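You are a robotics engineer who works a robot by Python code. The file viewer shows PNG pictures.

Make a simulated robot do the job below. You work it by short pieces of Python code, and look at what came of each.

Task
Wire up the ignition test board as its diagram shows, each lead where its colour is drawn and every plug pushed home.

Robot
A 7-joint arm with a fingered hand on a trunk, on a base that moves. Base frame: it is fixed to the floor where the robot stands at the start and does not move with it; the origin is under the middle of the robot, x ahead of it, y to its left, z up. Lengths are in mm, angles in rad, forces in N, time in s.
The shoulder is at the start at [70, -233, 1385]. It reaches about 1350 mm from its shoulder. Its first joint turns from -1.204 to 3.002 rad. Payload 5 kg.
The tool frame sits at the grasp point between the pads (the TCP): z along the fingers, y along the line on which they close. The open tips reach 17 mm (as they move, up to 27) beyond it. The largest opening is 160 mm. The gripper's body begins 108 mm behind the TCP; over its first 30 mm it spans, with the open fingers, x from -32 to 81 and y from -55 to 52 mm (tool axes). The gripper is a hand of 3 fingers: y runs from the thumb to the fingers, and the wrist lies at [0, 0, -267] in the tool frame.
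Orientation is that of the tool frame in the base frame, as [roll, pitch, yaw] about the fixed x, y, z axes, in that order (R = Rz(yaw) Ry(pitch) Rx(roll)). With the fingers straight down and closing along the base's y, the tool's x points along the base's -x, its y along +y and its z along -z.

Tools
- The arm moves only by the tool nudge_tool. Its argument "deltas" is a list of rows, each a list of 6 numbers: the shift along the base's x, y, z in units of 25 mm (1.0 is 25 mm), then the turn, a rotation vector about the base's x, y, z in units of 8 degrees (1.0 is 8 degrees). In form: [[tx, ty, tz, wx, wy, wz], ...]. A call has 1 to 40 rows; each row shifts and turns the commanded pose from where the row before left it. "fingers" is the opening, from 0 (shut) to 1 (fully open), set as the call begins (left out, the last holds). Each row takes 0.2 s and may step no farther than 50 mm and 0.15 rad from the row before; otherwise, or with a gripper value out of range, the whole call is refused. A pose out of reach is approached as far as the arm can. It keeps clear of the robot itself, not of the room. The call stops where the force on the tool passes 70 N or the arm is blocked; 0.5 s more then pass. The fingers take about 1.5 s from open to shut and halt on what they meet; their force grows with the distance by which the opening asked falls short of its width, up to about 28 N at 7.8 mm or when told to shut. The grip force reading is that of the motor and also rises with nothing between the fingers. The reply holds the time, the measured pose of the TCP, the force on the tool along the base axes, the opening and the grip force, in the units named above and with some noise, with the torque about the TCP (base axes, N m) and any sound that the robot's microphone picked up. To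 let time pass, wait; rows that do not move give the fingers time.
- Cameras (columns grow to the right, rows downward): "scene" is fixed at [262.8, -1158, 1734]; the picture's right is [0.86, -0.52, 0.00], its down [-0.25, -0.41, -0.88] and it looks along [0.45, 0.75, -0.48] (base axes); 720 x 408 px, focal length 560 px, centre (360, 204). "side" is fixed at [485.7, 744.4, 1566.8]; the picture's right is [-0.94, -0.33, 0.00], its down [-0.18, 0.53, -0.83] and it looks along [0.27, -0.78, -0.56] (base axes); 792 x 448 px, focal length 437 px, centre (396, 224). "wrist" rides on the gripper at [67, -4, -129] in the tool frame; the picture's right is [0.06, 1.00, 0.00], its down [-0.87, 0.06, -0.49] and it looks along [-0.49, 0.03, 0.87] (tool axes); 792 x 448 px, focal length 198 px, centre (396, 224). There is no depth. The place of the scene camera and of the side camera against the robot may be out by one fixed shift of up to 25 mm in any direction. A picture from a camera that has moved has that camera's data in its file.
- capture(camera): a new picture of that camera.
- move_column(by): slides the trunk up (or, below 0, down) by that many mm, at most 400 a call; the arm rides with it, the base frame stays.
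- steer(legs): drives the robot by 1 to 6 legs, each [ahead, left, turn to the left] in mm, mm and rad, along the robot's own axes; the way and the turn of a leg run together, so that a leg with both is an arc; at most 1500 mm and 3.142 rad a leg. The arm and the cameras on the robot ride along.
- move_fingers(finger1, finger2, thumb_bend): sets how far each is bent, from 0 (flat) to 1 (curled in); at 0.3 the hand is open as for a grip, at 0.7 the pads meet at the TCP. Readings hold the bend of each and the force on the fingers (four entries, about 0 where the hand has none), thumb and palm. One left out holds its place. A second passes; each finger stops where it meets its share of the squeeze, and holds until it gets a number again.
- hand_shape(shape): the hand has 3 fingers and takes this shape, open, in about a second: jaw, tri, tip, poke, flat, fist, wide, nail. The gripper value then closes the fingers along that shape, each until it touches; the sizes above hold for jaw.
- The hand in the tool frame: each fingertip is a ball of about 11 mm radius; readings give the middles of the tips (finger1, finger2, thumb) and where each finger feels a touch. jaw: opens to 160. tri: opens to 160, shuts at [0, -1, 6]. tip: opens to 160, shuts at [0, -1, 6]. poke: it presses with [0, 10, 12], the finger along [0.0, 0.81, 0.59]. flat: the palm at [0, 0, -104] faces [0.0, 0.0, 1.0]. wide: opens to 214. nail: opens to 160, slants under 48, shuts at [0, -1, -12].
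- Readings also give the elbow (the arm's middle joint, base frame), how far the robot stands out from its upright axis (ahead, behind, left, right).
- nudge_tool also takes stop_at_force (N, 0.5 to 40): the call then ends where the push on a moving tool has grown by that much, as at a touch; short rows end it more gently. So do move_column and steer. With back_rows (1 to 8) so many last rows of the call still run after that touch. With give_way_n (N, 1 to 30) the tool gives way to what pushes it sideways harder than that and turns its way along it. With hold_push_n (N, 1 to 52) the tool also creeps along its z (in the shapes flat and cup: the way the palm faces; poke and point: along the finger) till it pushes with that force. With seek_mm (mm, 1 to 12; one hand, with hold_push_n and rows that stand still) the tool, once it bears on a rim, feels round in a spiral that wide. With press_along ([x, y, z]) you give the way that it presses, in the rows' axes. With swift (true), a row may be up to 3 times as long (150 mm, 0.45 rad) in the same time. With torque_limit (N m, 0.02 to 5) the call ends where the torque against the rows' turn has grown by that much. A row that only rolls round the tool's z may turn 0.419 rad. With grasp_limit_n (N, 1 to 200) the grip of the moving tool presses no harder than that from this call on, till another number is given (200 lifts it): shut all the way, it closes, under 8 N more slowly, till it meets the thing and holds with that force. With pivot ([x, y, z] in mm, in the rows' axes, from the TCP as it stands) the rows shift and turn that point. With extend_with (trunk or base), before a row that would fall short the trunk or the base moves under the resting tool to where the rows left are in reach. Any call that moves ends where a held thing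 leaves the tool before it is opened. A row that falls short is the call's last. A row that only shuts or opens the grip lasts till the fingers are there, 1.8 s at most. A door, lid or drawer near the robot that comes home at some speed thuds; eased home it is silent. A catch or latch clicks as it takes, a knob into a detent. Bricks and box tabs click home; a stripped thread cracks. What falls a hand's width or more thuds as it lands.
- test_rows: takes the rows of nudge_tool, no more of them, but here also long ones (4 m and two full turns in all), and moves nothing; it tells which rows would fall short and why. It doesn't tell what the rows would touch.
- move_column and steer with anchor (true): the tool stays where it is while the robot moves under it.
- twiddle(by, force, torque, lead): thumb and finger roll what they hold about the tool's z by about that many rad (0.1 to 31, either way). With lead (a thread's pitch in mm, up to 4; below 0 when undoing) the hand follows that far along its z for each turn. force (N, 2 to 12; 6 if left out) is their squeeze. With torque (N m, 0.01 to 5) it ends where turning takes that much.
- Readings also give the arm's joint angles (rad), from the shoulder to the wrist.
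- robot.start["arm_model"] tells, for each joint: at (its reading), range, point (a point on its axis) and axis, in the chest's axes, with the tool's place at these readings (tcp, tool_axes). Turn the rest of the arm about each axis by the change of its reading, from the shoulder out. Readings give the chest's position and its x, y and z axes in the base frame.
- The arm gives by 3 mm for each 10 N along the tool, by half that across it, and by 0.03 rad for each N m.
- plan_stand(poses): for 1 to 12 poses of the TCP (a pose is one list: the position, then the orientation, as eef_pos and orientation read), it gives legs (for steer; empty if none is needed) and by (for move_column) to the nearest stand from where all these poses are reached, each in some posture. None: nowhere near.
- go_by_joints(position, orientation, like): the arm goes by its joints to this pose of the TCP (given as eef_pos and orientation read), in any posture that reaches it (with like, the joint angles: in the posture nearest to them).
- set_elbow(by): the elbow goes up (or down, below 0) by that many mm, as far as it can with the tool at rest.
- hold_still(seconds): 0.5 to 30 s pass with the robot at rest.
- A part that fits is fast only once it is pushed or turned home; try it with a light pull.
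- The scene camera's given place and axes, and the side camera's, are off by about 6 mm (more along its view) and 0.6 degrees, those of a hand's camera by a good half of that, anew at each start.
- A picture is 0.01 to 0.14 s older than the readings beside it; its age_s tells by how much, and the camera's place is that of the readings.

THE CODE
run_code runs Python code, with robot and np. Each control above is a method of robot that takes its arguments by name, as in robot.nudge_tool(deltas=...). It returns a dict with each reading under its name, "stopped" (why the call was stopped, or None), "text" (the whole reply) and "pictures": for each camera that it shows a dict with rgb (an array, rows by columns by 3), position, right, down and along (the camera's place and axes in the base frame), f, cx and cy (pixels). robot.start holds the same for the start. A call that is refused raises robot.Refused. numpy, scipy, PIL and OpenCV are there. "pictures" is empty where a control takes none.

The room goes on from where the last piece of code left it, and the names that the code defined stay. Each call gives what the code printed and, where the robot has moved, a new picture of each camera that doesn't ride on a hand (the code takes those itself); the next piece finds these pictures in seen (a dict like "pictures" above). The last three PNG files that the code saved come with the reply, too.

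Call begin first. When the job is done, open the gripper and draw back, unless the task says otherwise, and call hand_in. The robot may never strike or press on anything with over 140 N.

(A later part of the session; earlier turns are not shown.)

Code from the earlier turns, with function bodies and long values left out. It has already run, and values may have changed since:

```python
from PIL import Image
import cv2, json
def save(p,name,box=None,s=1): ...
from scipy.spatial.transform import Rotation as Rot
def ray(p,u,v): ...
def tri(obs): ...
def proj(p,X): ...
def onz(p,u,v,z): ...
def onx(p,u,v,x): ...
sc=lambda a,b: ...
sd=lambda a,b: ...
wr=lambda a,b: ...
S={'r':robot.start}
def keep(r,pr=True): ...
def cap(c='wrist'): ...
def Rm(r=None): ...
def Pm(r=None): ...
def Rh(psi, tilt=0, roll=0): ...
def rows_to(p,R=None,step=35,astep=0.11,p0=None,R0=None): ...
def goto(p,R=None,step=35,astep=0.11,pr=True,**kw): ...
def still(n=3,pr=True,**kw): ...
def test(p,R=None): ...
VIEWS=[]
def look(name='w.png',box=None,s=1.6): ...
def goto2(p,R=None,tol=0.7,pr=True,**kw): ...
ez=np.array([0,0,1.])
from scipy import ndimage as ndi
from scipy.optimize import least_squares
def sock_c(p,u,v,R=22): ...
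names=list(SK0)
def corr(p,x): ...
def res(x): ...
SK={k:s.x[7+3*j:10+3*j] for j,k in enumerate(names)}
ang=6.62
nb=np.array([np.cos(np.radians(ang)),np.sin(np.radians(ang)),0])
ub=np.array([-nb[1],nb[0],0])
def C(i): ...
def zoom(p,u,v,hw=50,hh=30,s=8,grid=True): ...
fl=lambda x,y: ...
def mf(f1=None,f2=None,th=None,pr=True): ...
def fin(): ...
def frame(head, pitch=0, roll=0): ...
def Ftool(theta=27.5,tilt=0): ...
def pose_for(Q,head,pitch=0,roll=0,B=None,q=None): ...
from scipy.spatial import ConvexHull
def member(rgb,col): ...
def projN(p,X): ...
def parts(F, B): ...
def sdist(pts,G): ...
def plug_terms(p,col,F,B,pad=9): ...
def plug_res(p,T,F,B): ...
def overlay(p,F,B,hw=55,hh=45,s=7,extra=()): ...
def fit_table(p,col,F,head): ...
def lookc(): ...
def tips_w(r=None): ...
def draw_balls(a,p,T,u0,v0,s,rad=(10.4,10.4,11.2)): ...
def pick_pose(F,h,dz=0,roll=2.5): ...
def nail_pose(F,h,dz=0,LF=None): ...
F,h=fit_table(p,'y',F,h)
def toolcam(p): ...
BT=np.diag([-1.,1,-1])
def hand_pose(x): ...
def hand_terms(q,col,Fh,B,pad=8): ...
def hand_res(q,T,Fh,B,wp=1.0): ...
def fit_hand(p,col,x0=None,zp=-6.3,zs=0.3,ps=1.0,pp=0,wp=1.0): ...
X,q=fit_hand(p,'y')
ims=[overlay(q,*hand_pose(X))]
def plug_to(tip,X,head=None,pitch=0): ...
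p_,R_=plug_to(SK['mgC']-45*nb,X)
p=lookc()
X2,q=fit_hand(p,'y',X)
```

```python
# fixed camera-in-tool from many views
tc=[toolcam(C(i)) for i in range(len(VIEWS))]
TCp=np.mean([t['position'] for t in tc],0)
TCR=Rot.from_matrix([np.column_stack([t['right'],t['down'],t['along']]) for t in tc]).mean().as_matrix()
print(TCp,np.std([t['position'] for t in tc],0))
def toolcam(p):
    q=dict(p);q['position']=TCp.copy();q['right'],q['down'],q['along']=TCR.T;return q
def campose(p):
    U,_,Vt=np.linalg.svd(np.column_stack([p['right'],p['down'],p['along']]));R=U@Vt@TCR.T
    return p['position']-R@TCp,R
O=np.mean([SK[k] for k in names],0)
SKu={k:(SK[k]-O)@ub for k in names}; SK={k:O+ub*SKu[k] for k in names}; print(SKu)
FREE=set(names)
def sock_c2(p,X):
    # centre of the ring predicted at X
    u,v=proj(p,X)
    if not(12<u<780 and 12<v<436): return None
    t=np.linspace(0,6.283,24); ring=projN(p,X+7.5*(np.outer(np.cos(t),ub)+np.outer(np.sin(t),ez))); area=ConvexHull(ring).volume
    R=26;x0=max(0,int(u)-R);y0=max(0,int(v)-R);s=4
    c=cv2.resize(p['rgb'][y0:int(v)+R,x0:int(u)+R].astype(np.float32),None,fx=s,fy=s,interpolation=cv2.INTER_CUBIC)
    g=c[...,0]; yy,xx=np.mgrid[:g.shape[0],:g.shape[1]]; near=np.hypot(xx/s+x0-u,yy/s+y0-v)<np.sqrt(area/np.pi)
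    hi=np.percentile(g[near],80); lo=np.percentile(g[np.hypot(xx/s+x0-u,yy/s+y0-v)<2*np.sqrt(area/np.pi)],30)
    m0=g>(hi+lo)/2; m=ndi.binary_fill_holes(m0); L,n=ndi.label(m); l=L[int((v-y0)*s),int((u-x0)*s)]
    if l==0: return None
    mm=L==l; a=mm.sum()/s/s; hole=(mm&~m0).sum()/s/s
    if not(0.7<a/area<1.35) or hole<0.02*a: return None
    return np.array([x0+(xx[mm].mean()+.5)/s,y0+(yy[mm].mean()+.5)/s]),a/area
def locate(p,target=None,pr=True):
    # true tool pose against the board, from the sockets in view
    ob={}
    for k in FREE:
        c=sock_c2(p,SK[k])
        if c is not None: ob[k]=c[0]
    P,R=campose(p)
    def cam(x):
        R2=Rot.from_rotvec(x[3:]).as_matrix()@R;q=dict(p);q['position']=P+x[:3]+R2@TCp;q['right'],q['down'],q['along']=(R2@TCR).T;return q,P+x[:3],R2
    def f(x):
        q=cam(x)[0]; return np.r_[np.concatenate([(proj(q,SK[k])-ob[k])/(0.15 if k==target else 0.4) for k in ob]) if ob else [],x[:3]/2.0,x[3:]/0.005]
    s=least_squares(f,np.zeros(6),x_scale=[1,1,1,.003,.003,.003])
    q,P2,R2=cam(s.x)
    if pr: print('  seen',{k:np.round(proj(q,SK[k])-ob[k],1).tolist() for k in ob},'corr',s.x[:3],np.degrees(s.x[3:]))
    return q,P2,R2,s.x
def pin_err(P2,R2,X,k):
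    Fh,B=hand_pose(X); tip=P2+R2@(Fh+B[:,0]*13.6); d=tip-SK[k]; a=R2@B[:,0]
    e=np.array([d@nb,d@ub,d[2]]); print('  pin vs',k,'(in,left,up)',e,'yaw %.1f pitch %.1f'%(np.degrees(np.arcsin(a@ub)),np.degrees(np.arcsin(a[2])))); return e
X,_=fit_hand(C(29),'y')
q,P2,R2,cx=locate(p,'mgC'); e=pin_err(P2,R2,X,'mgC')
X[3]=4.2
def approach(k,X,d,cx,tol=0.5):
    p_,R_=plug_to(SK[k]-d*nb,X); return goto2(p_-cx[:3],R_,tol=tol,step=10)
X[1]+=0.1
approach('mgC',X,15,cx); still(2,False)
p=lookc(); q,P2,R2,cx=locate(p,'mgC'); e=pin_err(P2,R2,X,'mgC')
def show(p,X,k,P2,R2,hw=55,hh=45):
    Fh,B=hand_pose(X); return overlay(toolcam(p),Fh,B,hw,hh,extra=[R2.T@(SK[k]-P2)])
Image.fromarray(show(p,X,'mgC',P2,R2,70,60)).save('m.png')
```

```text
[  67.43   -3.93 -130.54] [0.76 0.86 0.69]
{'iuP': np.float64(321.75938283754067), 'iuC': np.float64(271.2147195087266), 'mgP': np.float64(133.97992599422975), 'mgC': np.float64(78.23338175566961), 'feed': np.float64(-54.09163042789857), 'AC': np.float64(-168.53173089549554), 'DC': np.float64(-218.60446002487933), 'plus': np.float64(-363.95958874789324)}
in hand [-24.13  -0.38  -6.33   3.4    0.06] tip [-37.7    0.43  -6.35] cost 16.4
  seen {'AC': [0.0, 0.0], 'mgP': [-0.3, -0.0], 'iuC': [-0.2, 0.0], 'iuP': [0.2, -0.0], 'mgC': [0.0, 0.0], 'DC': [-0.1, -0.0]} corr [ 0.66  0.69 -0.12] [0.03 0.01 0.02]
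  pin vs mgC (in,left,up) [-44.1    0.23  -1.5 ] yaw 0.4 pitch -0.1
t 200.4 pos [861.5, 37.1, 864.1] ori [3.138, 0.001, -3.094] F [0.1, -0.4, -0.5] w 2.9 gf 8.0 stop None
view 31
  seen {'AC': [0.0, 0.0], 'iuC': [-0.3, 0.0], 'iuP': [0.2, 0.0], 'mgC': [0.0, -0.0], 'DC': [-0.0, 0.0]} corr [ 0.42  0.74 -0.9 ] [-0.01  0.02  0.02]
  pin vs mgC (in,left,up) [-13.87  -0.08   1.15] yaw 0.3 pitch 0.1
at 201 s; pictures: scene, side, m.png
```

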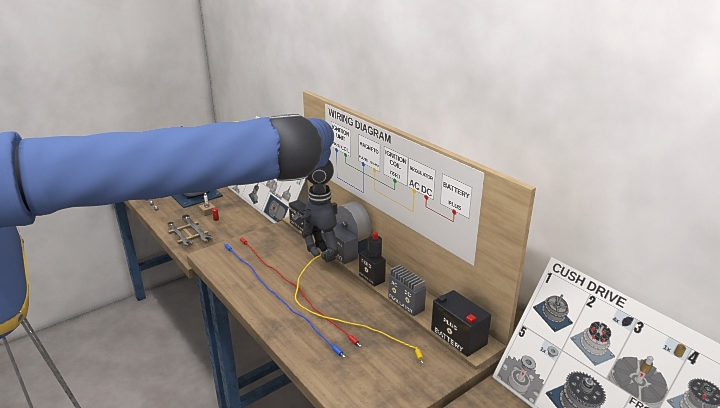

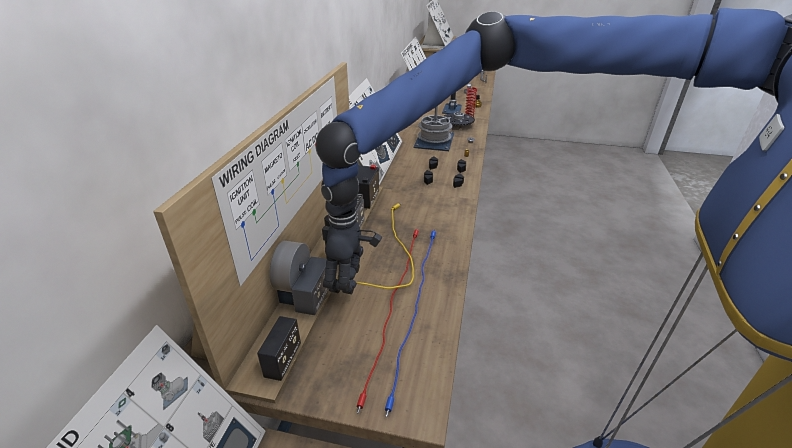

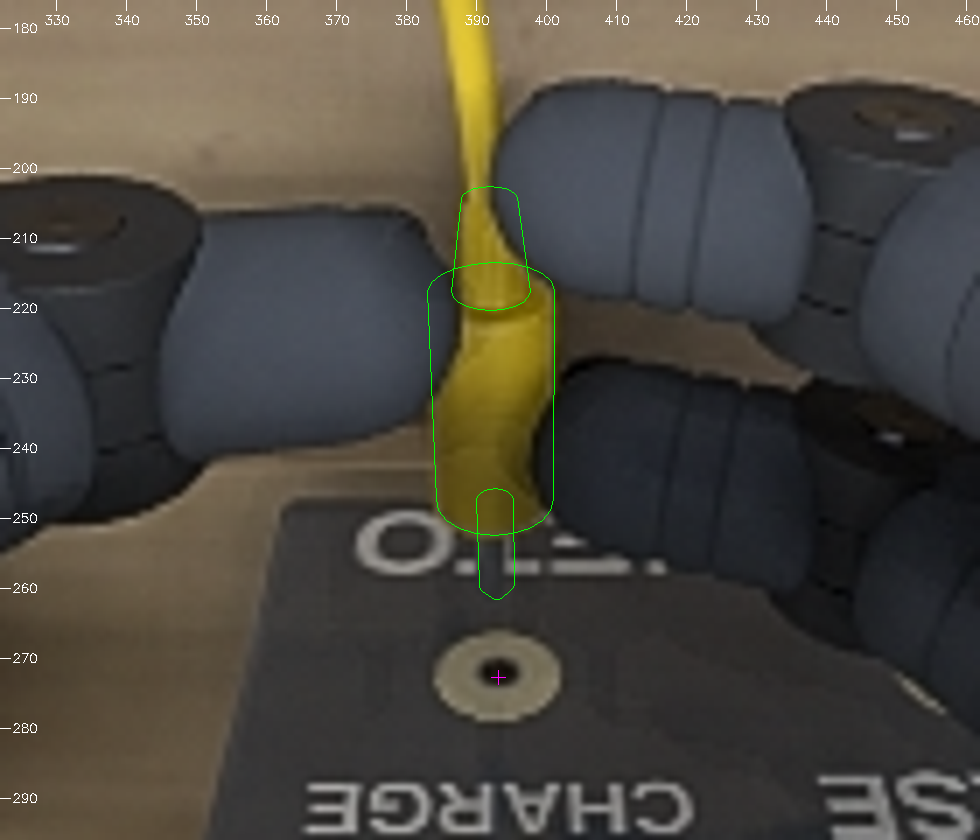

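```python
def mv(d,n=1,hold=1,pr=True,**kw):
    v=(d[0]*nb+d[1]*ub+d[2]*ez)/n/25
    return keep(robot.nudge_tool(deltas=[list(v)+[0,0,0]]*n+[[0]*6]*hold,**kw),pr)
def check(k,X,img=True):
    p=lookc(); q,P2,R2,cx=locate(p,k); e=pin_err(P2,R2,X,k)
    return e,(show(p,X,k,P2,R2) if img else None)
mv([10,0,-1.5],3,2)
e,a=check('mgC',X); ims=[a]
mv([7,-e[1],-e[2]-0.4],7,0,stop_at_force=3); fin()
still(3); fin()
e,a=check('mgC',X); ims.append(a)
Image.fromarray(np.hstack(ims)).save('m.png')
```

```text
t 201.9 pos [870.2, 37.6, 862.0] ori [3.138, 0.001, -3.094] F [-0.1, 0.0, -0.4] w 2.9 gf 7.8 stop None
view 32
  seen {'AC': [0.2, 0.0], 'iuC': [-0.3, 0.1], 'iuP': [0.2, 0.2], 'mgC': [0.0, -0.1], 'DC': [-0.1, 0.1]} corr [ 0.91  0.59 -0.73] [ 0.06  0.02 -0.09]
  pin vs mgC (in,left,up) [-4.31 -0.49 -1.11] yaw 0.3 pitch 0.0
t 203.7 pos [877.2, 39.4, 863.2] ori [3.138, 0.001, -3.092] F [-1.5, 0.1, -0.4] w 2.9 gf 9.2 stop None
  bend [0.75, 0.73, 0.58] tips [[14.7, 7.6, -11.0], [-14.4, 12.4, -10.9], [-0.1, -16.7, -13.0]] ff [2.3, 4.2, 0.1, 0.0, 7.4, 0.0] gf 9.2 F [-1.5, 0.1, -0.4] {'touch': [[10.3, -0.5, -7.9], [-15.8, 4.4, -8.8], [0.4, -8.4, -10.2]]}
t 204.3 pos [877.3, 39.3, 863.2] ori [3.138, 0.001, -3.092] F [-2.6, 0.7, 0.4] w 2.2 gf 11.7 stop None
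  bend [0.75, 0.73, 0.59] tips [[14.7, 7.6, -11.0], [-14.4, 12.4, -10.9], [-0.1, -16.7, -13.0]] ff [3.6, 5.3, 0.0, 0.0, 10.4, 0.1] gf 11.7 F [-2.43, 0.4, -0.06] {'touch': [[10.9, -0.2, -8.1], [-15.7, 5.5, -8.9], [0.4, -7.6, -10.7]]}
view 33
  seen {'AC': [0.2, -0.0], 'iuC': [-0.1, 0.0], 'iuP': [0.1, -0.0], 'DC': [-0.1, 0.0]} corr [-0.24  0.25 -0.11] [0.   0.   0.02]
  pin vs mgC (in,left,up) [ 2.72 -0.4   0.53] yaw 0.3 pitch 0.1
at 204 s; pictures: scene, side, m.png
```

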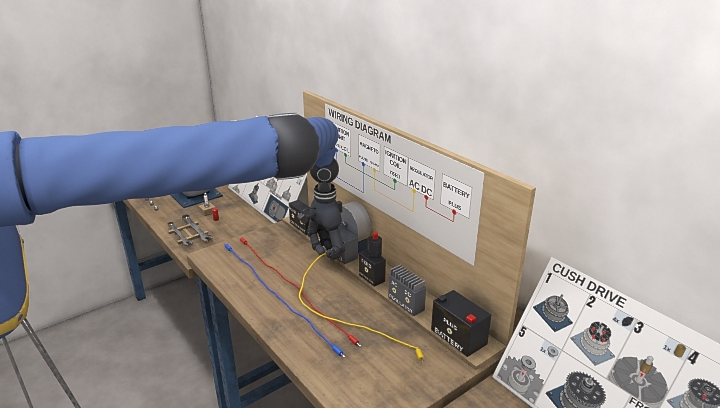

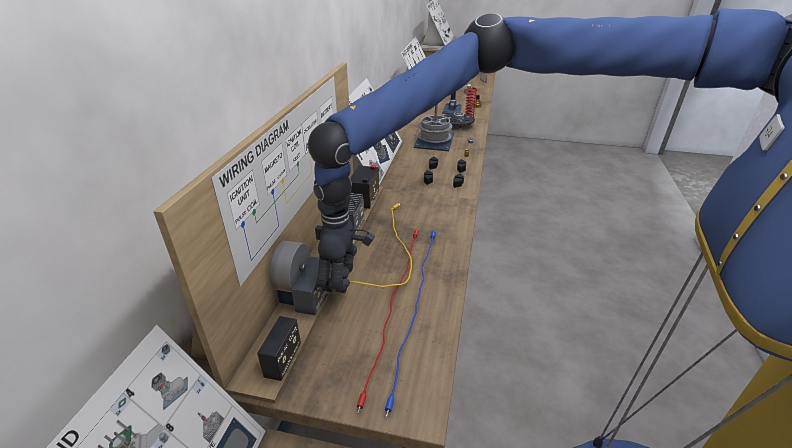

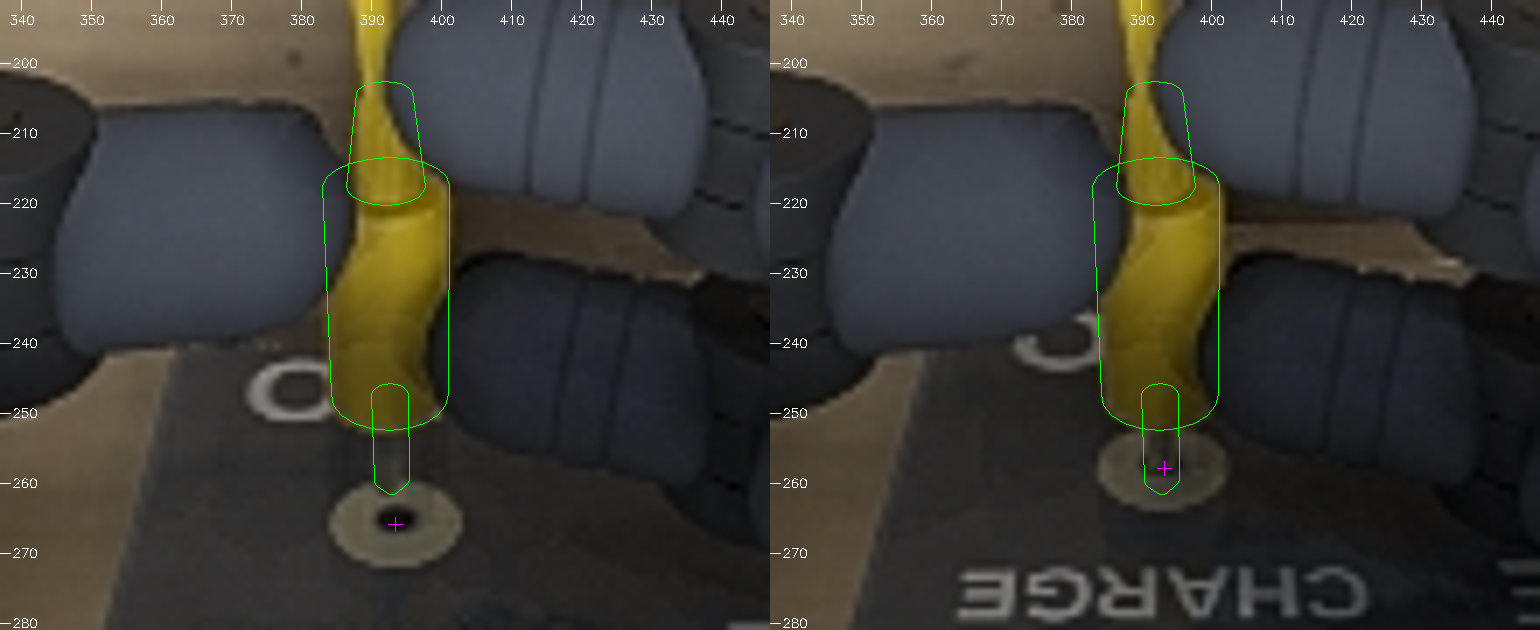

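```python
ims=[]
for i in range(2):
    r=mv([4,0,0],5,0,stop_at_force=7); fin()
    still(3); fin(); print([l for l in r['text'].split('\n') if 'sound' in l or 'hear' in l or 'click' in l])
    e,a=check('mgC',X); ims.append(a)
    if r['stopped']: break
M=np.hstack(ims);Image.fromarray((255*(M/255.)**0.6).astype(np.uint8)).save('m.png')
```

```text
t 205.6 pos [880.6, 40.7, 865.4] ori [3.138, 0.001, -3.094] F [-4.1, 0.2, -1.2] w 2.2 gf 11.7 stop None
  bend [0.75, 0.73, 0.59] tips [[14.7, 7.6, -11.0], [-14.4, 12.4, -10.9], [-0.1, -16.7, -13.0]] ff [4.0, 4.8, 0.0, 0.1, 10.7, 0.0] gf 11.7 F [-4.1, 0.2, -1.2] {'touch': [[11.7, 0.2, -8.4], [-16.3, 5.0, -9.5], [0.0, -7.6, -10.5]]}
t 206.3 pos [880.7, 40.7, 865.3] ori [3.138, 0.001, -3.094] F [-3.1, 0.7, -0.3] w 2.2 gf 12.3 stop None
  bend [0.75, 0.73, 0.59] tips [[14.7, 7.6, -11.0], [-14.4, 12.4, -10.9], [-0.1, -16.7, -13.0]] ff [4.0, 4.7, 0.0, 0.1, 10.7, 0.1] gf 12.3 F [-3.6, -0.13, -0.51] {'touch': [[11.1, 0.0, -8.3], [-15.9, 4.5, -9.1], [-0.1, -8.3, -9.6]]}
[]
view 34
  seen {'AC': [0.3, -0.1], 'iuC': [-0.3, -0.0], 'iuP': [0.2, 0.0], 'DC': [-0.2, 0.1]} corr [-0.57 -0.46 -0.09] [-0.02 -0.   -0.  ]
  pin vs mgC (in,left,up) [6.76 0.12 0.83] yaw 0.3 pitch 0.1
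t 207.5 pos [881.9, 42.7, 863.1] ori [3.138, 0.003, -3.092] F [-8.8, -1.0, -0.1] w 2.2 gf 12.1 stop None
  bend [0.75, 0.73, 0.59] tips [[14.7, 7.6, -11.0], [-15.1, 12.2, -11.9], [-0.1, -16.7, -13.0]] ff [4.7, 5.7, 0.0, 0.0, 11.7, 0.0] gf 12.1 F [-8.8, -1.0, -0.1] {'touch': [[10.9, 0.0, -7.3], [-16.1, 3.7, -10.0], [-0.4, -8.4, -10.0]]}
t 208.2 pos [881.9, 42.8, 863.1] ori [3.138, 0.003, -3.092] F [-9.0, -0.5, -0.2] w 2.2 gf 11.6 stop None
  bend [0.75, 0.74, 0.59] tips [[14.7, 7.6, -11.0], [-15.1, 12.2, -11.9], [-0.1, -16.7, -13.0]] ff [4.8, 5.7, 0.0, 0.0, 11.8, 0.0] gf 11.6 F [-8.94, -1.87, -0.36] {'touch': [[10.8, 0.4, -7.1], [-16.7, 3.8, -10.1], [-0.3, -7.6, -10.6]]}
[]
view 35
  seen {'AC': [0.9, -0.3], 'iuC': [-0.6, 0.0], 'iuP': [0.5, 0.0], 'DC': [-0.7, 0.3]} corr [ 1.12  1.45 -1.11] [-0.23 -0.01 -0.08]
  pin vs mgC (in,left,up) [ 8.51  2.37 -0.04] yaw 0.2 pitch 0.2
at 208 s; pictures: scene, side, m.png
```

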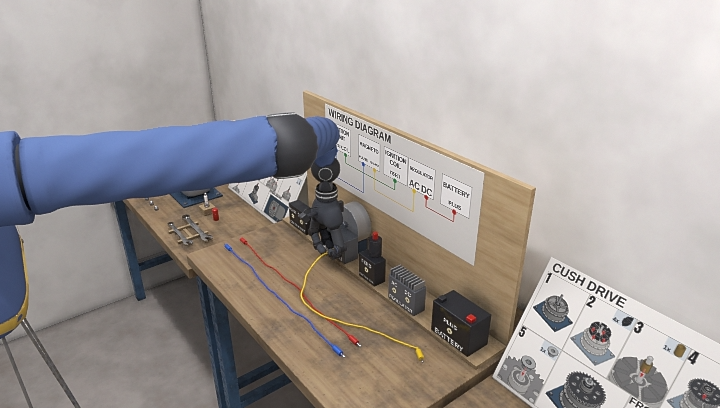

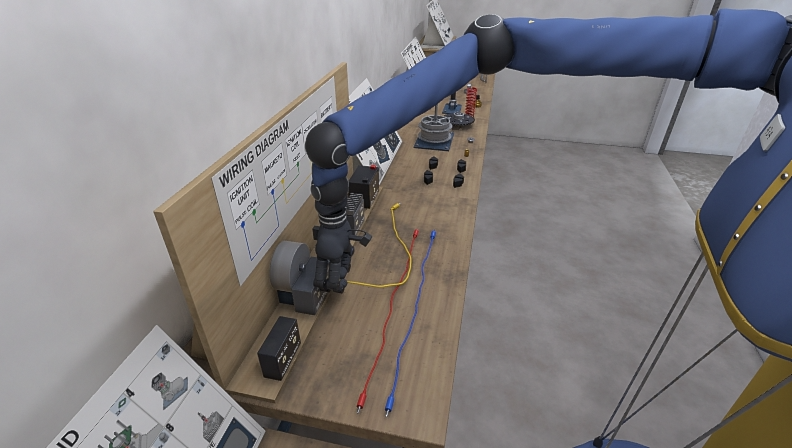

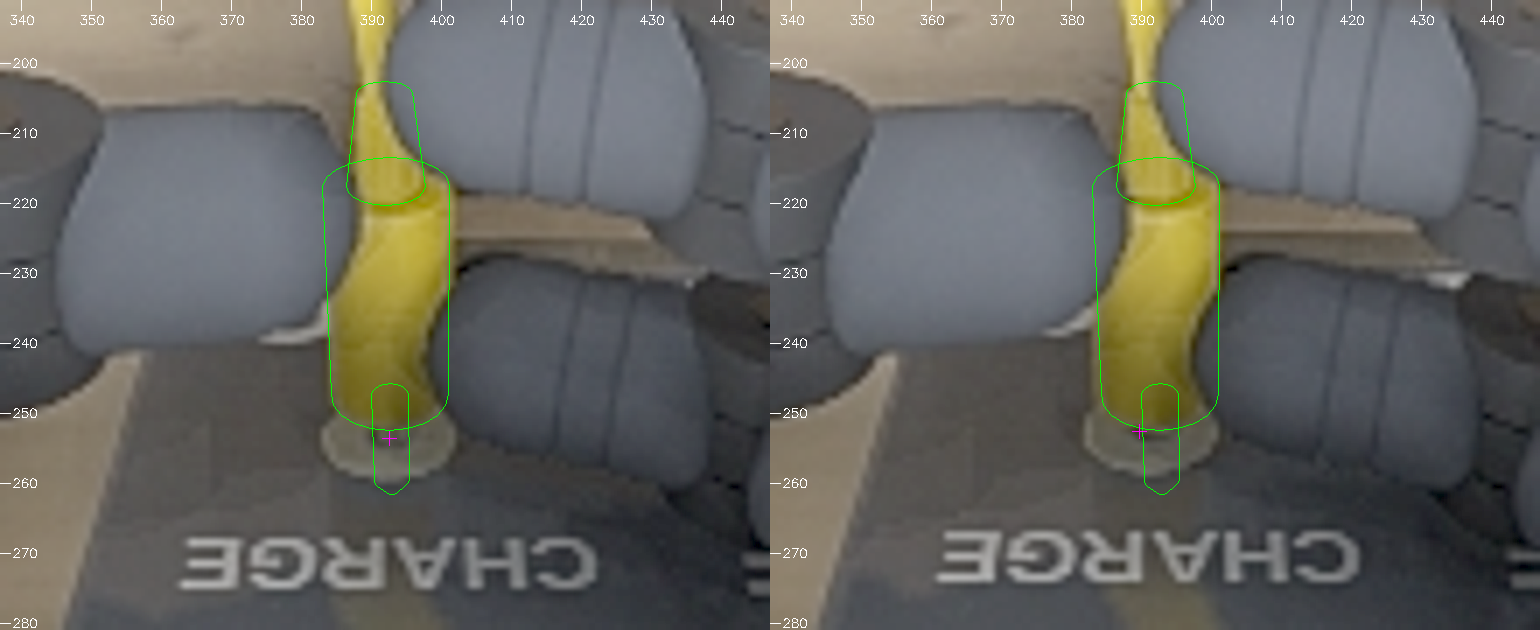

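```python
r=still(4); print(r['text'])
save(VIEWS[-1],'w.png',None,1.6)
Image.fromarray(np.hstack([zoom(cap('side'),325,265,60,60,6),zoom(cap('scene'),335,235,60,60,6)])).save('m.png')
```

```text
t 209.1 pos [882.0, 42.8, 863.0] ori [3.138, 0.003, -3.092] F [-8.3, -1.8, -0.7] w 2.2 gf 11.9 stop None
time_s: 209.1
eef_pos: [882.0, 42.8, 863.0]
orientation: [3.138, 0.003, -3.092]
ft_force: [-8.3, -1.8, -0.7]
mean force: [-8.99, -1.57, -0.06]
wrist_torque: [0.0, -0.07, 0.05]
width: 2.2
grasp_force: 11.9
shape: nail
bend: [0.75, 0.74, 0.59]
finger forces: [4.7, 5.8, 0.1, 0.0, 11.8, 0.0]
fingertips: [[14.7, 7.6, -11.0], [-15.1, 12.2, -11.9], [-0.1, -16.7, -13.0]]
touch: [[10.9, -0.1, -6.9], [-15.6, 4.3, -9.7], [0.0, -8.2, -10.2]]
joint angles: [1.538, 0.145, -1.913, 1.189, -1.232, 0.091, 1.018]
elbow: [630.7, -280.2, 1363.9]
joints allow a turn about the tool's z of: [2.094, -4.363]
trunk travel left (down, up): [-784.0, 156.0]
robot x, y, heading: [-3.4, 1.5, 0.005]
stands out: [944.0, 280.0, 280.0, 378.0]
chest position: [6.7, -3.2, 1394.3]
chest axes: [[1.0, 0.0, -0.0049], [0.0, 1.0, 0.002], [0.0049, -0.002, 1.0]]
at 209 s; pictures: scene, side, w.png, m.png
```

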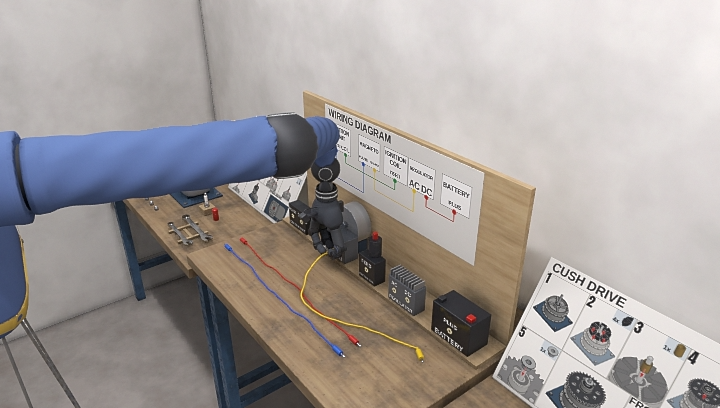

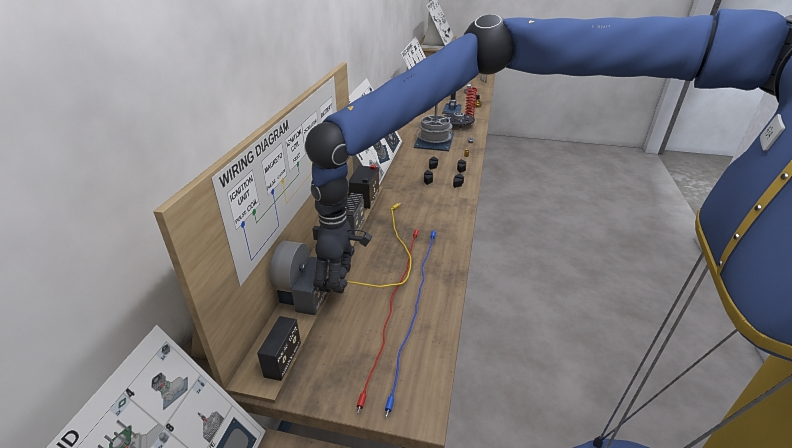

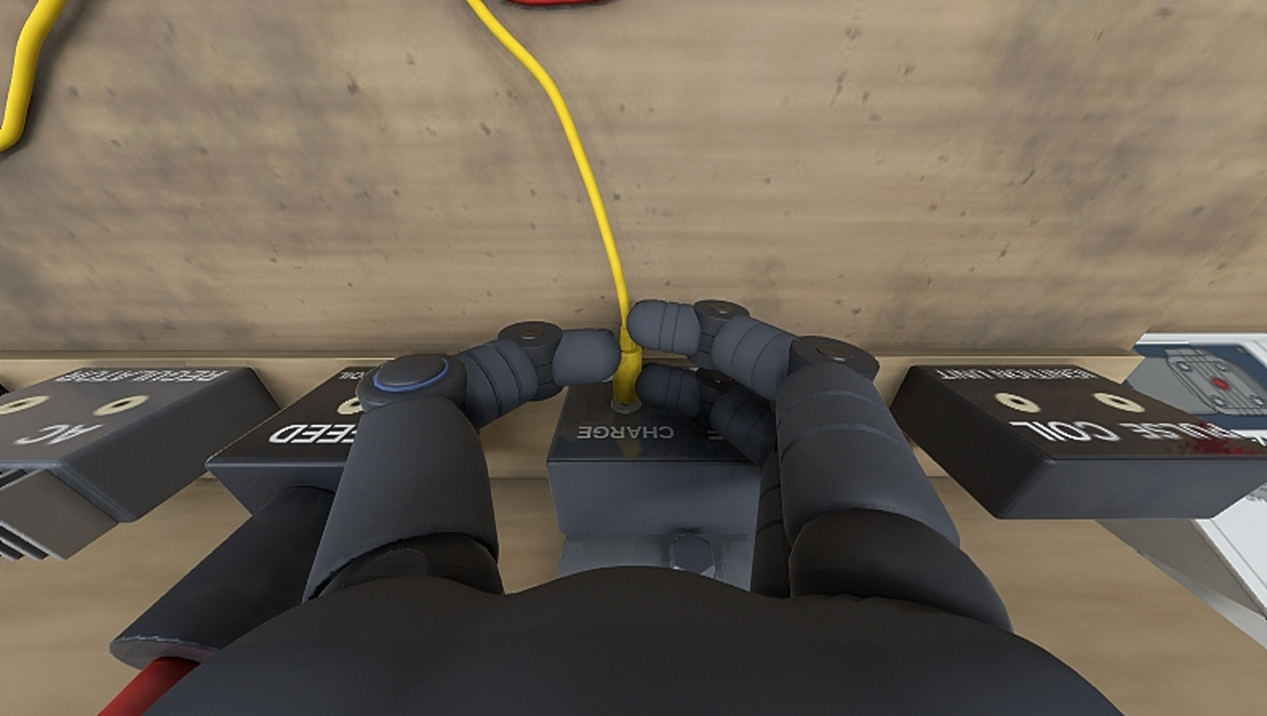

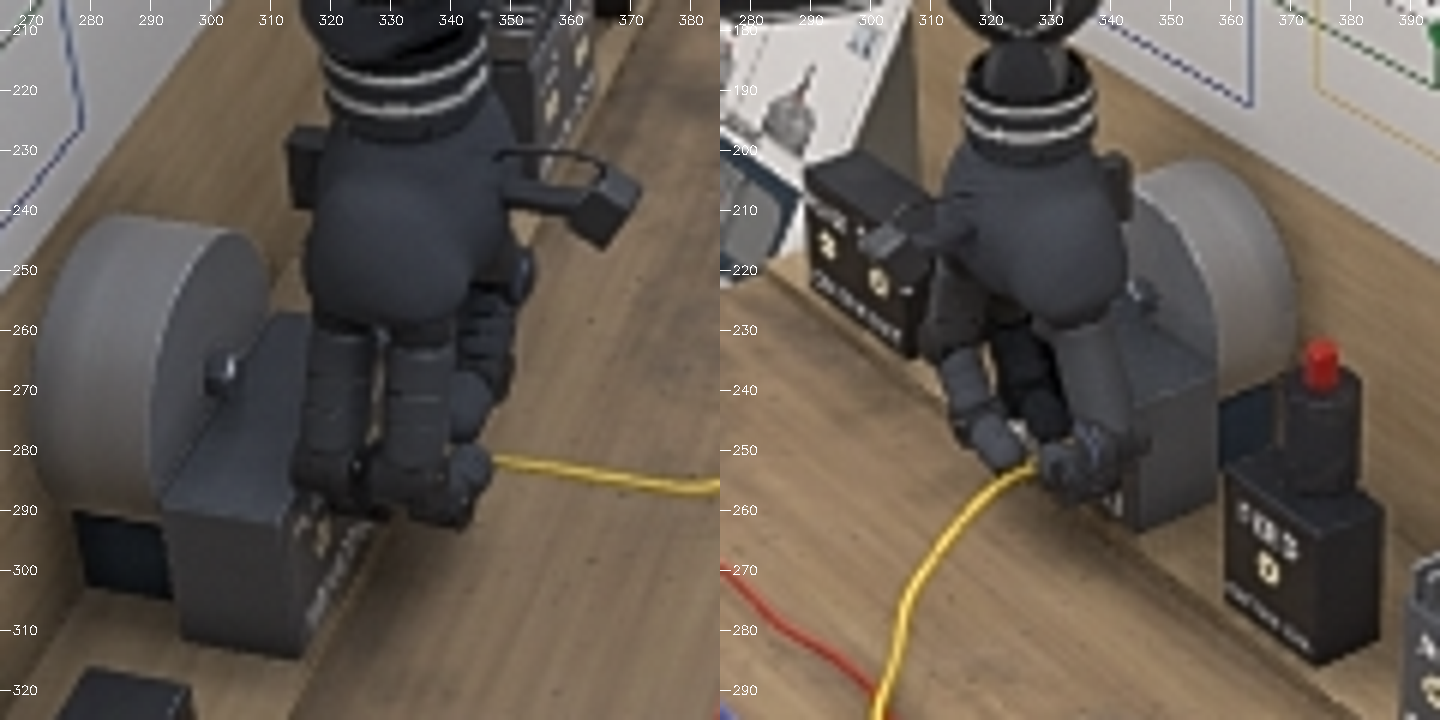

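```python
def depth(X,k):
    Fh,B=hand_pose(X); d=Pm()+Rm()@(Fh+B[:,0]*13.6)-SK[k]; return np.array([d@nb,d@ub,d[2]])
def Fb():
    r=S['r'];f=np.array(r.get('mean force') or r['ft_force']); return np.array([f@nb,f@ub,f[2]])
def snd(r):
    for l in r['text'].split('\n'):
        if any(w_ in l.lower() for w_ in('sound','hear','click','thud','microphone')): print('  !!',l)
r=still(4,fingers=0,grasp_limit_n=20); fin()
for i in range(6):
    r=mv([1,-0.1,0],1,3,pr=False); snd(r)
    print(depth(X,'mgC'),Fb(),r['wrist_torque'],r['finger forces'],r['touch'])
    if Fb()[0]<-17: break
e,a=check('mgC',X)
Image.fromarray((255*(a/255.)**0.6).astype(np.uint8)).save('m.png')
```

```text
t 210.0 pos [882.0, 43.0, 863.2] ori [3.138, 0.003, -3.092] F [-9.3, -1.9, 0.2] w 1.0 gf 19.7 stop None
  bend [0.76, 0.74, 0.59] tips [[15.7, 5.7, -10.9], [-15.3, 11.6, -10.7], [0.4, -15.4, -12.9]] ff [7.6, 8.8, 0.0, 0.0, 18.0, 0.0] gf 19.7 F [-8.94, -1.01, 0.05] {'touch': [[11.1, -0.8, -7.8], [-14.9, 2.3, -8.8], [0.0, -8.0, -10.5]]}
[8.1  1.13 0.99] [-12.21   0.13   0.05] [-0.01, -0.16, 0.14] [6.0, 9.5, 0.0, 0.0, 14.2, 0.1] [[11.8, 0.5, -8.0], [-14.5, 4.3, -8.9], [-0.4, -7.9, -8.6]]
[8.21 1.11 0.91] [-11.81   0.05   0.48] [-0.01, -0.18, 0.14] [3.5, 8.0, 0.1, 0.0, 9.4, 0.1] [[12.2, -0.9, -6.0], [-16.1, 3.7, -8.0], [-0.4, -7.3, -8.5]]
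[8.42 1.19 1.01] [-13.45   0.15   0.15] [0.02, -0.23, 0.23] [3.3, 8.3, 0.1, 0.0, 8.6, 0.1] [[12.0, -0.8, -5.4], [-26.2, 54.7, -40.3], [-0.2, -7.1, -8.5]]
[10.84  1.33 -0.45] [-17.01  -0.79   0.82] [0.07, -0.32, 0.28] [3.5, 10.3, 0.0, 0.1, 8.8, 0.0] [[11.6, -1.0, -6.0], [-24.8, 54.8, -40.0], [0.1, -7.3, -7.8]]
view 36
  seen {'AC': [0.0, -0.0], 'iuC': [-0.1, -0.0], 'iuP': [0.1, 0.0]} corr [-0.11 -0.85 -0.87] [0.07 0.02 0.01]
  pin vs mgC (in,left,up) [9.95 0.83 0.41] yaw 0.9 pitch 0.4
at 214 s; pictures: scene, side, m.png
```

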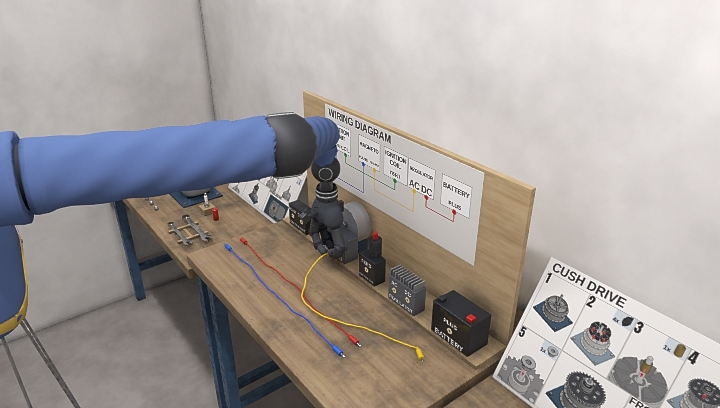

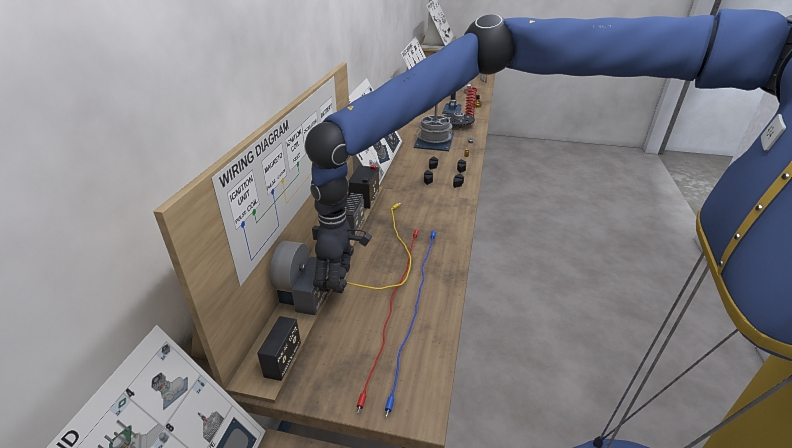

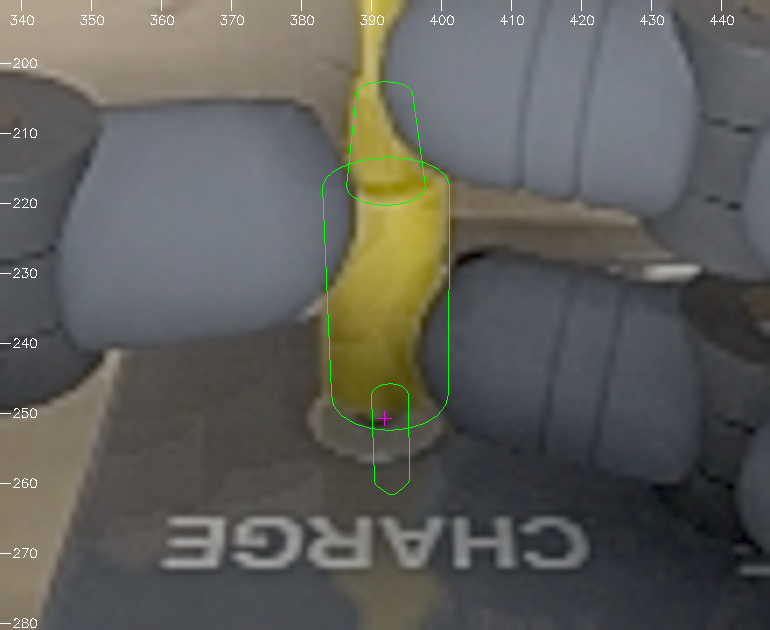

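```python
r=mv([-2.5,0,0],2,2); print(Fb()); fin()
r=still(4,fingers=0.2); print(Fb()); fin()
r=mv([-6,0,0],2,2); fin()
p=lookc(); q,P2,R2,cx=locate(p)
def home_overlay(p,k,d=13.6,hw=45,hh=40,s=8):
    q=locate(p,pr=False)[0]; return overlay(q,SK[k]+nb*(d-13.6),frame(ang),hw,hh,s,extra=[SK[k]])
a=home_overlay(p,'mgC',8)
Image.fromarray((255*(a/255.)**0.7).astype(np.uint8)).save('m.png')
```

```text
t 215.0 pos [885.3, 41.6, 862.2] ori [3.139, 0.004, -3.085] F [-11.9, -0.2, -0.3] w 0.0 gf 4.9 stop None
[-12.72   0.89   0.73]
  bend [0.75, 0.73, 0.59] tips [[14.5, 6.8, -9.8], [-15.3, 11.6, -10.7], [-0.2, -17.7, -12.3]] ff [3.3, 8.9, 0.0, 0.1, 7.9, 0.1] gf 4.9 F [-12.74, -0.58, 0.73] {'touch': [[11.8, -0.5, -6.0], [-25.2, 54.4, -39.3], [-0.1, -8.3, -8.1]]}
t 217.8 pos [882.4, 41.3, 862.3] ori [3.137, 0.008, -3.076] F [-1.4, 0.8, 0.6] w 33.1 gf 0.0 stop None
[-1.46 -0.28  0.14]
  bend [0.67, 0.66, 0.52] tips [[15.4, 26.5, -12.1], [-14.9, 27.3, -11.1], [0.0, -27.8, -12.7]] ff [0.0, 1.5, 0.0, 0.0, 0.0, 0.0] gf 0.0 F [-1.42, -0.45, 0.14] {'touch': [None, [-26.2, 60.9, -34.9], None]}
t 218.6 pos [880.4, 39.7, 863.1] ori [3.139, -0.002, -3.093] F [-0.8, -1.0, 1.3] w 31.9 gf 0.0 stop None
  bend [0.67, 0.68, 0.52] tips [[15.4, 26.5, -12.1], [-15.4, 25.4, -12.3], [0.0, -27.8, -12.7]] ff [0.0, 0.0, 0.0, 0.0, 0.1, 0.1] gf 0.0 F [-0.33, 0.39, -0.35] {}
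view 37
  seen {'AC': [0.3, -0.1], 'iuC': [-0.2, 0.0], 'iuP': [0.2, 0.0], 'DC': [-0.2, 0.0]} corr [ 0.28  0.75 -0.59] [ 0.08  0.02 -0.07]
at 219 s; pictures: scene, side, m.png
```

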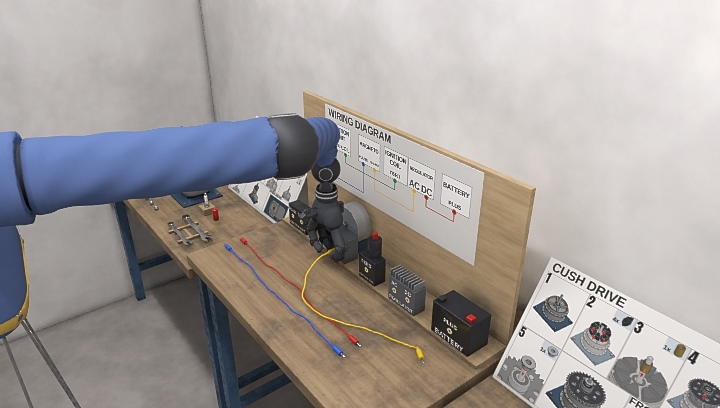

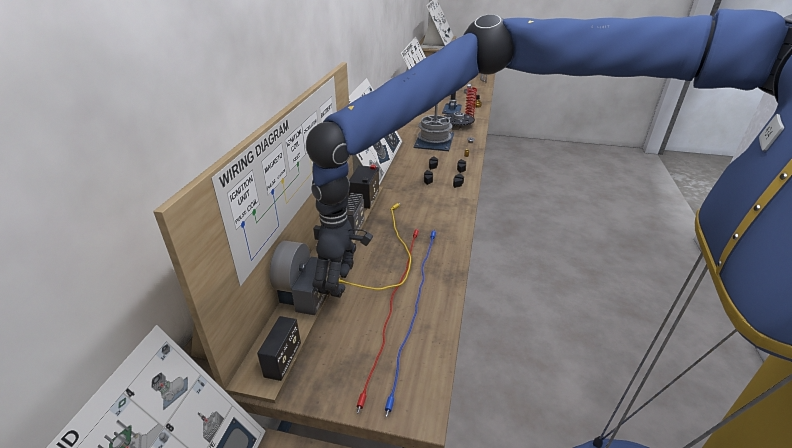

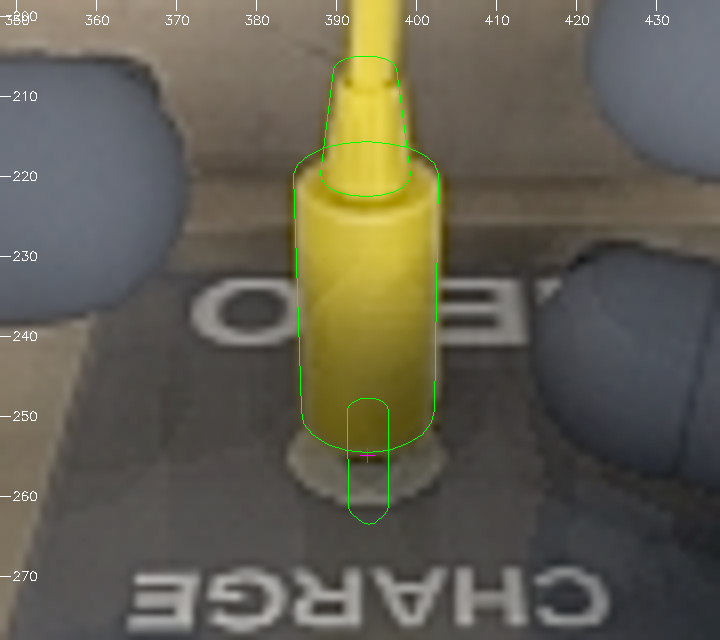

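```python
QP=np.array([-7.5,-0.5,5.7]); BP=Ftool(30,15)
print(BP)
def push_pose(k,d,back=0,up=0):
    # pinch point 34 mm behind the barrel's front, plug d mm in
    Q=SK[k]+nb*(d-13.6-34-back)+ez*up
    return pose_for(Q,ang,0,0,BP,QP)
p_,R_=push_pose('mgC',8.7); print(p_,R_[:,2])
mv([-12,0,45],4,0)
mf(0.56,0.62,0.62)
p_,R_=push_pose('mgC',8.7,2,45); goto(p_,R_); still(2,False)
p=lookc(); q,P2,R2,cx=locate(p)
ims=[home_overlay(p,'mgC',8.7)]; save(p,'w.png',None,1.6)
print((tips_w()-SK['mgC'])@np.column_stack([nb,ub,ez]))
Image.fromarray((255*(ims[0]/255.)**0.7).astype(np.uint8)).save('m.png')
```

```text
[[-0.84 -0.5  -0.22]
 [-0.48  0.87 -0.13]
 [ 0.26  0.   -0.97]]
[866.16  33.56 872.81] [ 0.26  0.03 -0.97]
t 219.8 pos [867.8, 39.7, 908.2] ori [3.139, -0.001, -3.093] F [-1.0, 0.2, -0.1] w 32.0 gf 0.0 stop None
  bend [0.65, 0.71, 0.63] tips [[15.1, 25.5, -1.8], [-15.1, 15.3, -3.4], [0.4, -17.2, -6.3]] ff [0.0, 0.1, 0.0, 0.0, 0.0, 0.1] gf 0.0 F [-0.03, 0.1, 0.04] {}
t 222.7 pos [864.9, 32.3, 917.4] ori [-3.008, 0.228, -2.489] F [0.3, 0.1, 0.6] w 53.2 gf 0.0 stop None
view 38
  seen {'AC': [0.0, -0.0], 'feed': [-0.0, -0.0]} corr [ 0.08  0.15 -0.88] [0.1  0.02 0.01]
[[-77.91  21.2   33.4 ]
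 [-46.64  25.13  42.51]
 [-33.53 -28.23  47.31]]
at 223 s; pictures: scene, side, w.png, m.png
```

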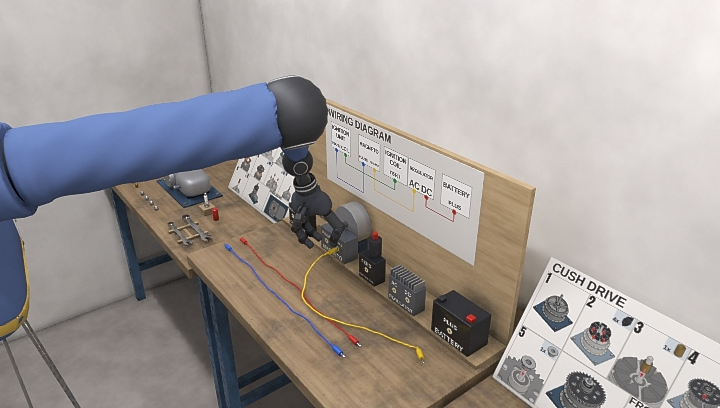

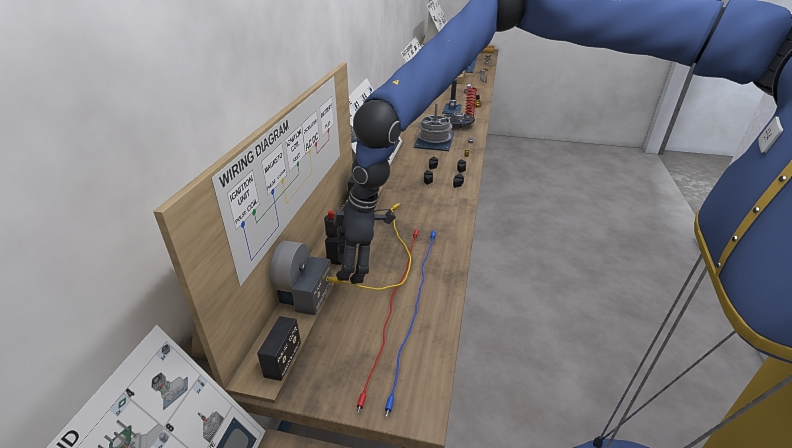

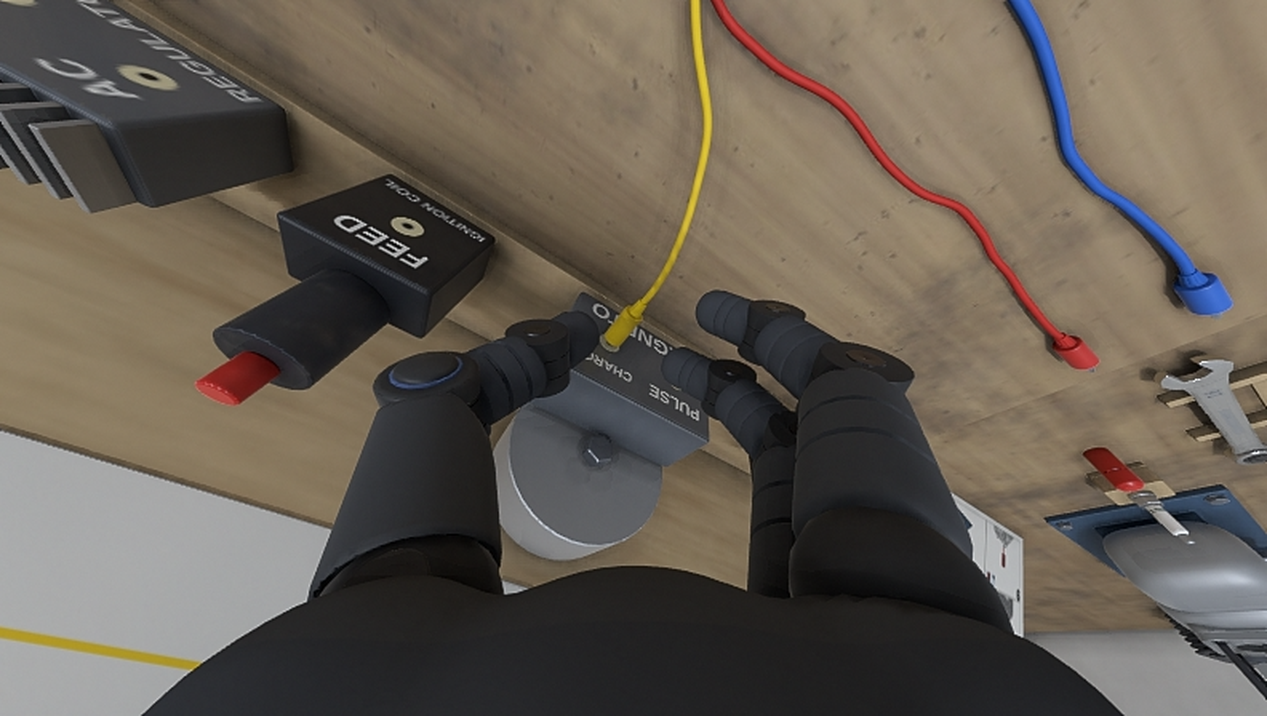

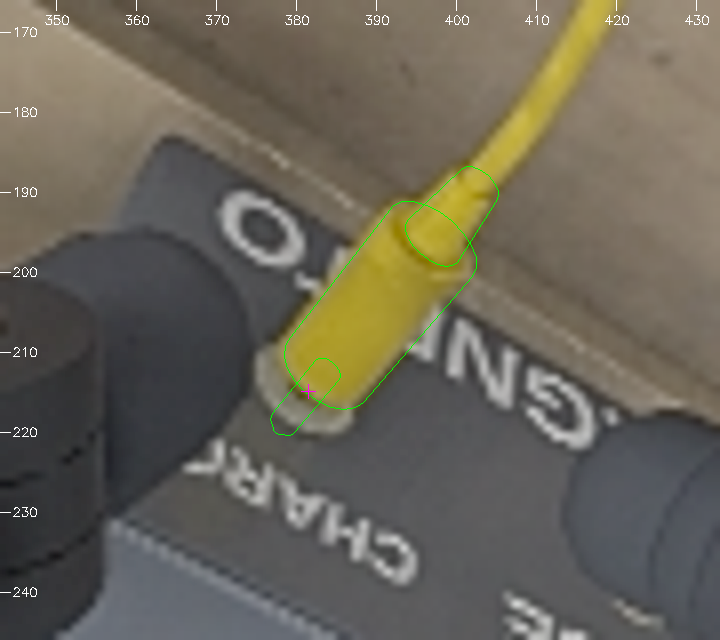

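```python
BB=np.column_stack([nb,ub,ez])
p_,R_=push_pose('mgC',8.7,2,0); goto2(p_-cx[:3],R_,tol=0.6,step=12); still(2,False)
p=lookc(); q,P2,R2,cx=locate(p); ims=[home_overlay(p,'mgC',8.7)]
print((tips_w()+cx[:3]-SK['mgC'])@BB, 'pinch',(P2+R2@QP-SK['mgC'])@BB)
mf(None,0.70,0.70); still(3); fin(); print(Fb())
p=lookc(); q,P2,R2,cx=locate(p); ims.append(home_overlay(p,'mgC',8.7))
print((tips_w()+cx[:3]-SK['mgC'])@BB)
Image.fromarray((255*(np.hstack(ims)/255.)**0.7).astype(np.uint8)).save('m.png')
```

```text
t 224.9 pos [863.6, 33.0, 873.7] ori [-3.012, 0.227, -2.49] F [-0.3, -1.0, -0.2] w 53.2 gf 0.0 stop None
view 39
  seen {'mgP': [-0.1, 0.1], 'feed': [0.0, -0.0]} corr [ 1.3  -0.06  1.27] [ 0.08 -0.02 -0.07]
[[-77.87  21.76  -8.76]
 [-46.59  25.68   0.33]
 [-33.46 -27.68   5.02]] pinch [-41.44   0.19   1.12]
  bend [0.56, 0.69, 0.7] tips [[15.5, 38.2, 6.6], [-14.5, 11.0, 7.7], [0.3, -12.3, 4.8]] ff [0.1, 0.0, 0.0, 0.1, 0.2, 0.0] gf 0.3 F [0.0, -0.15, 0.15] {}
t 227.0 pos [863.6, 33.0, 873.7] ori [-3.012, 0.227, -2.49] F [0.4, -0.7, 0.6] w 38.3 gf 0.5 stop None
  bend [0.56, 0.7, 0.7] tips [[15.5, 38.2, 6.6], [-15.3, 10.9, 6.4], [0.3, -12.3, 4.8]] ff [0.1, 0.0, 0.0, 0.0, 0.2, 0.1] gf 0.5 F [0.14, -0.2, -0.14] {}
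[ 0.12 -0.21 -0.14]
view 40
  seen {'mgP': [-0.1, 0.1], 'feed': [0.0, -0.0]} corr [ 1.3  -0.1   1.29] [ 0.07 -0.02 -0.07]
[[-77.89  21.61  -8.74]
 [-39.    13.26   1.82]
 [-41.31 -14.63   2.78]]
at 227 s; pictures: scene, side, m.png
```

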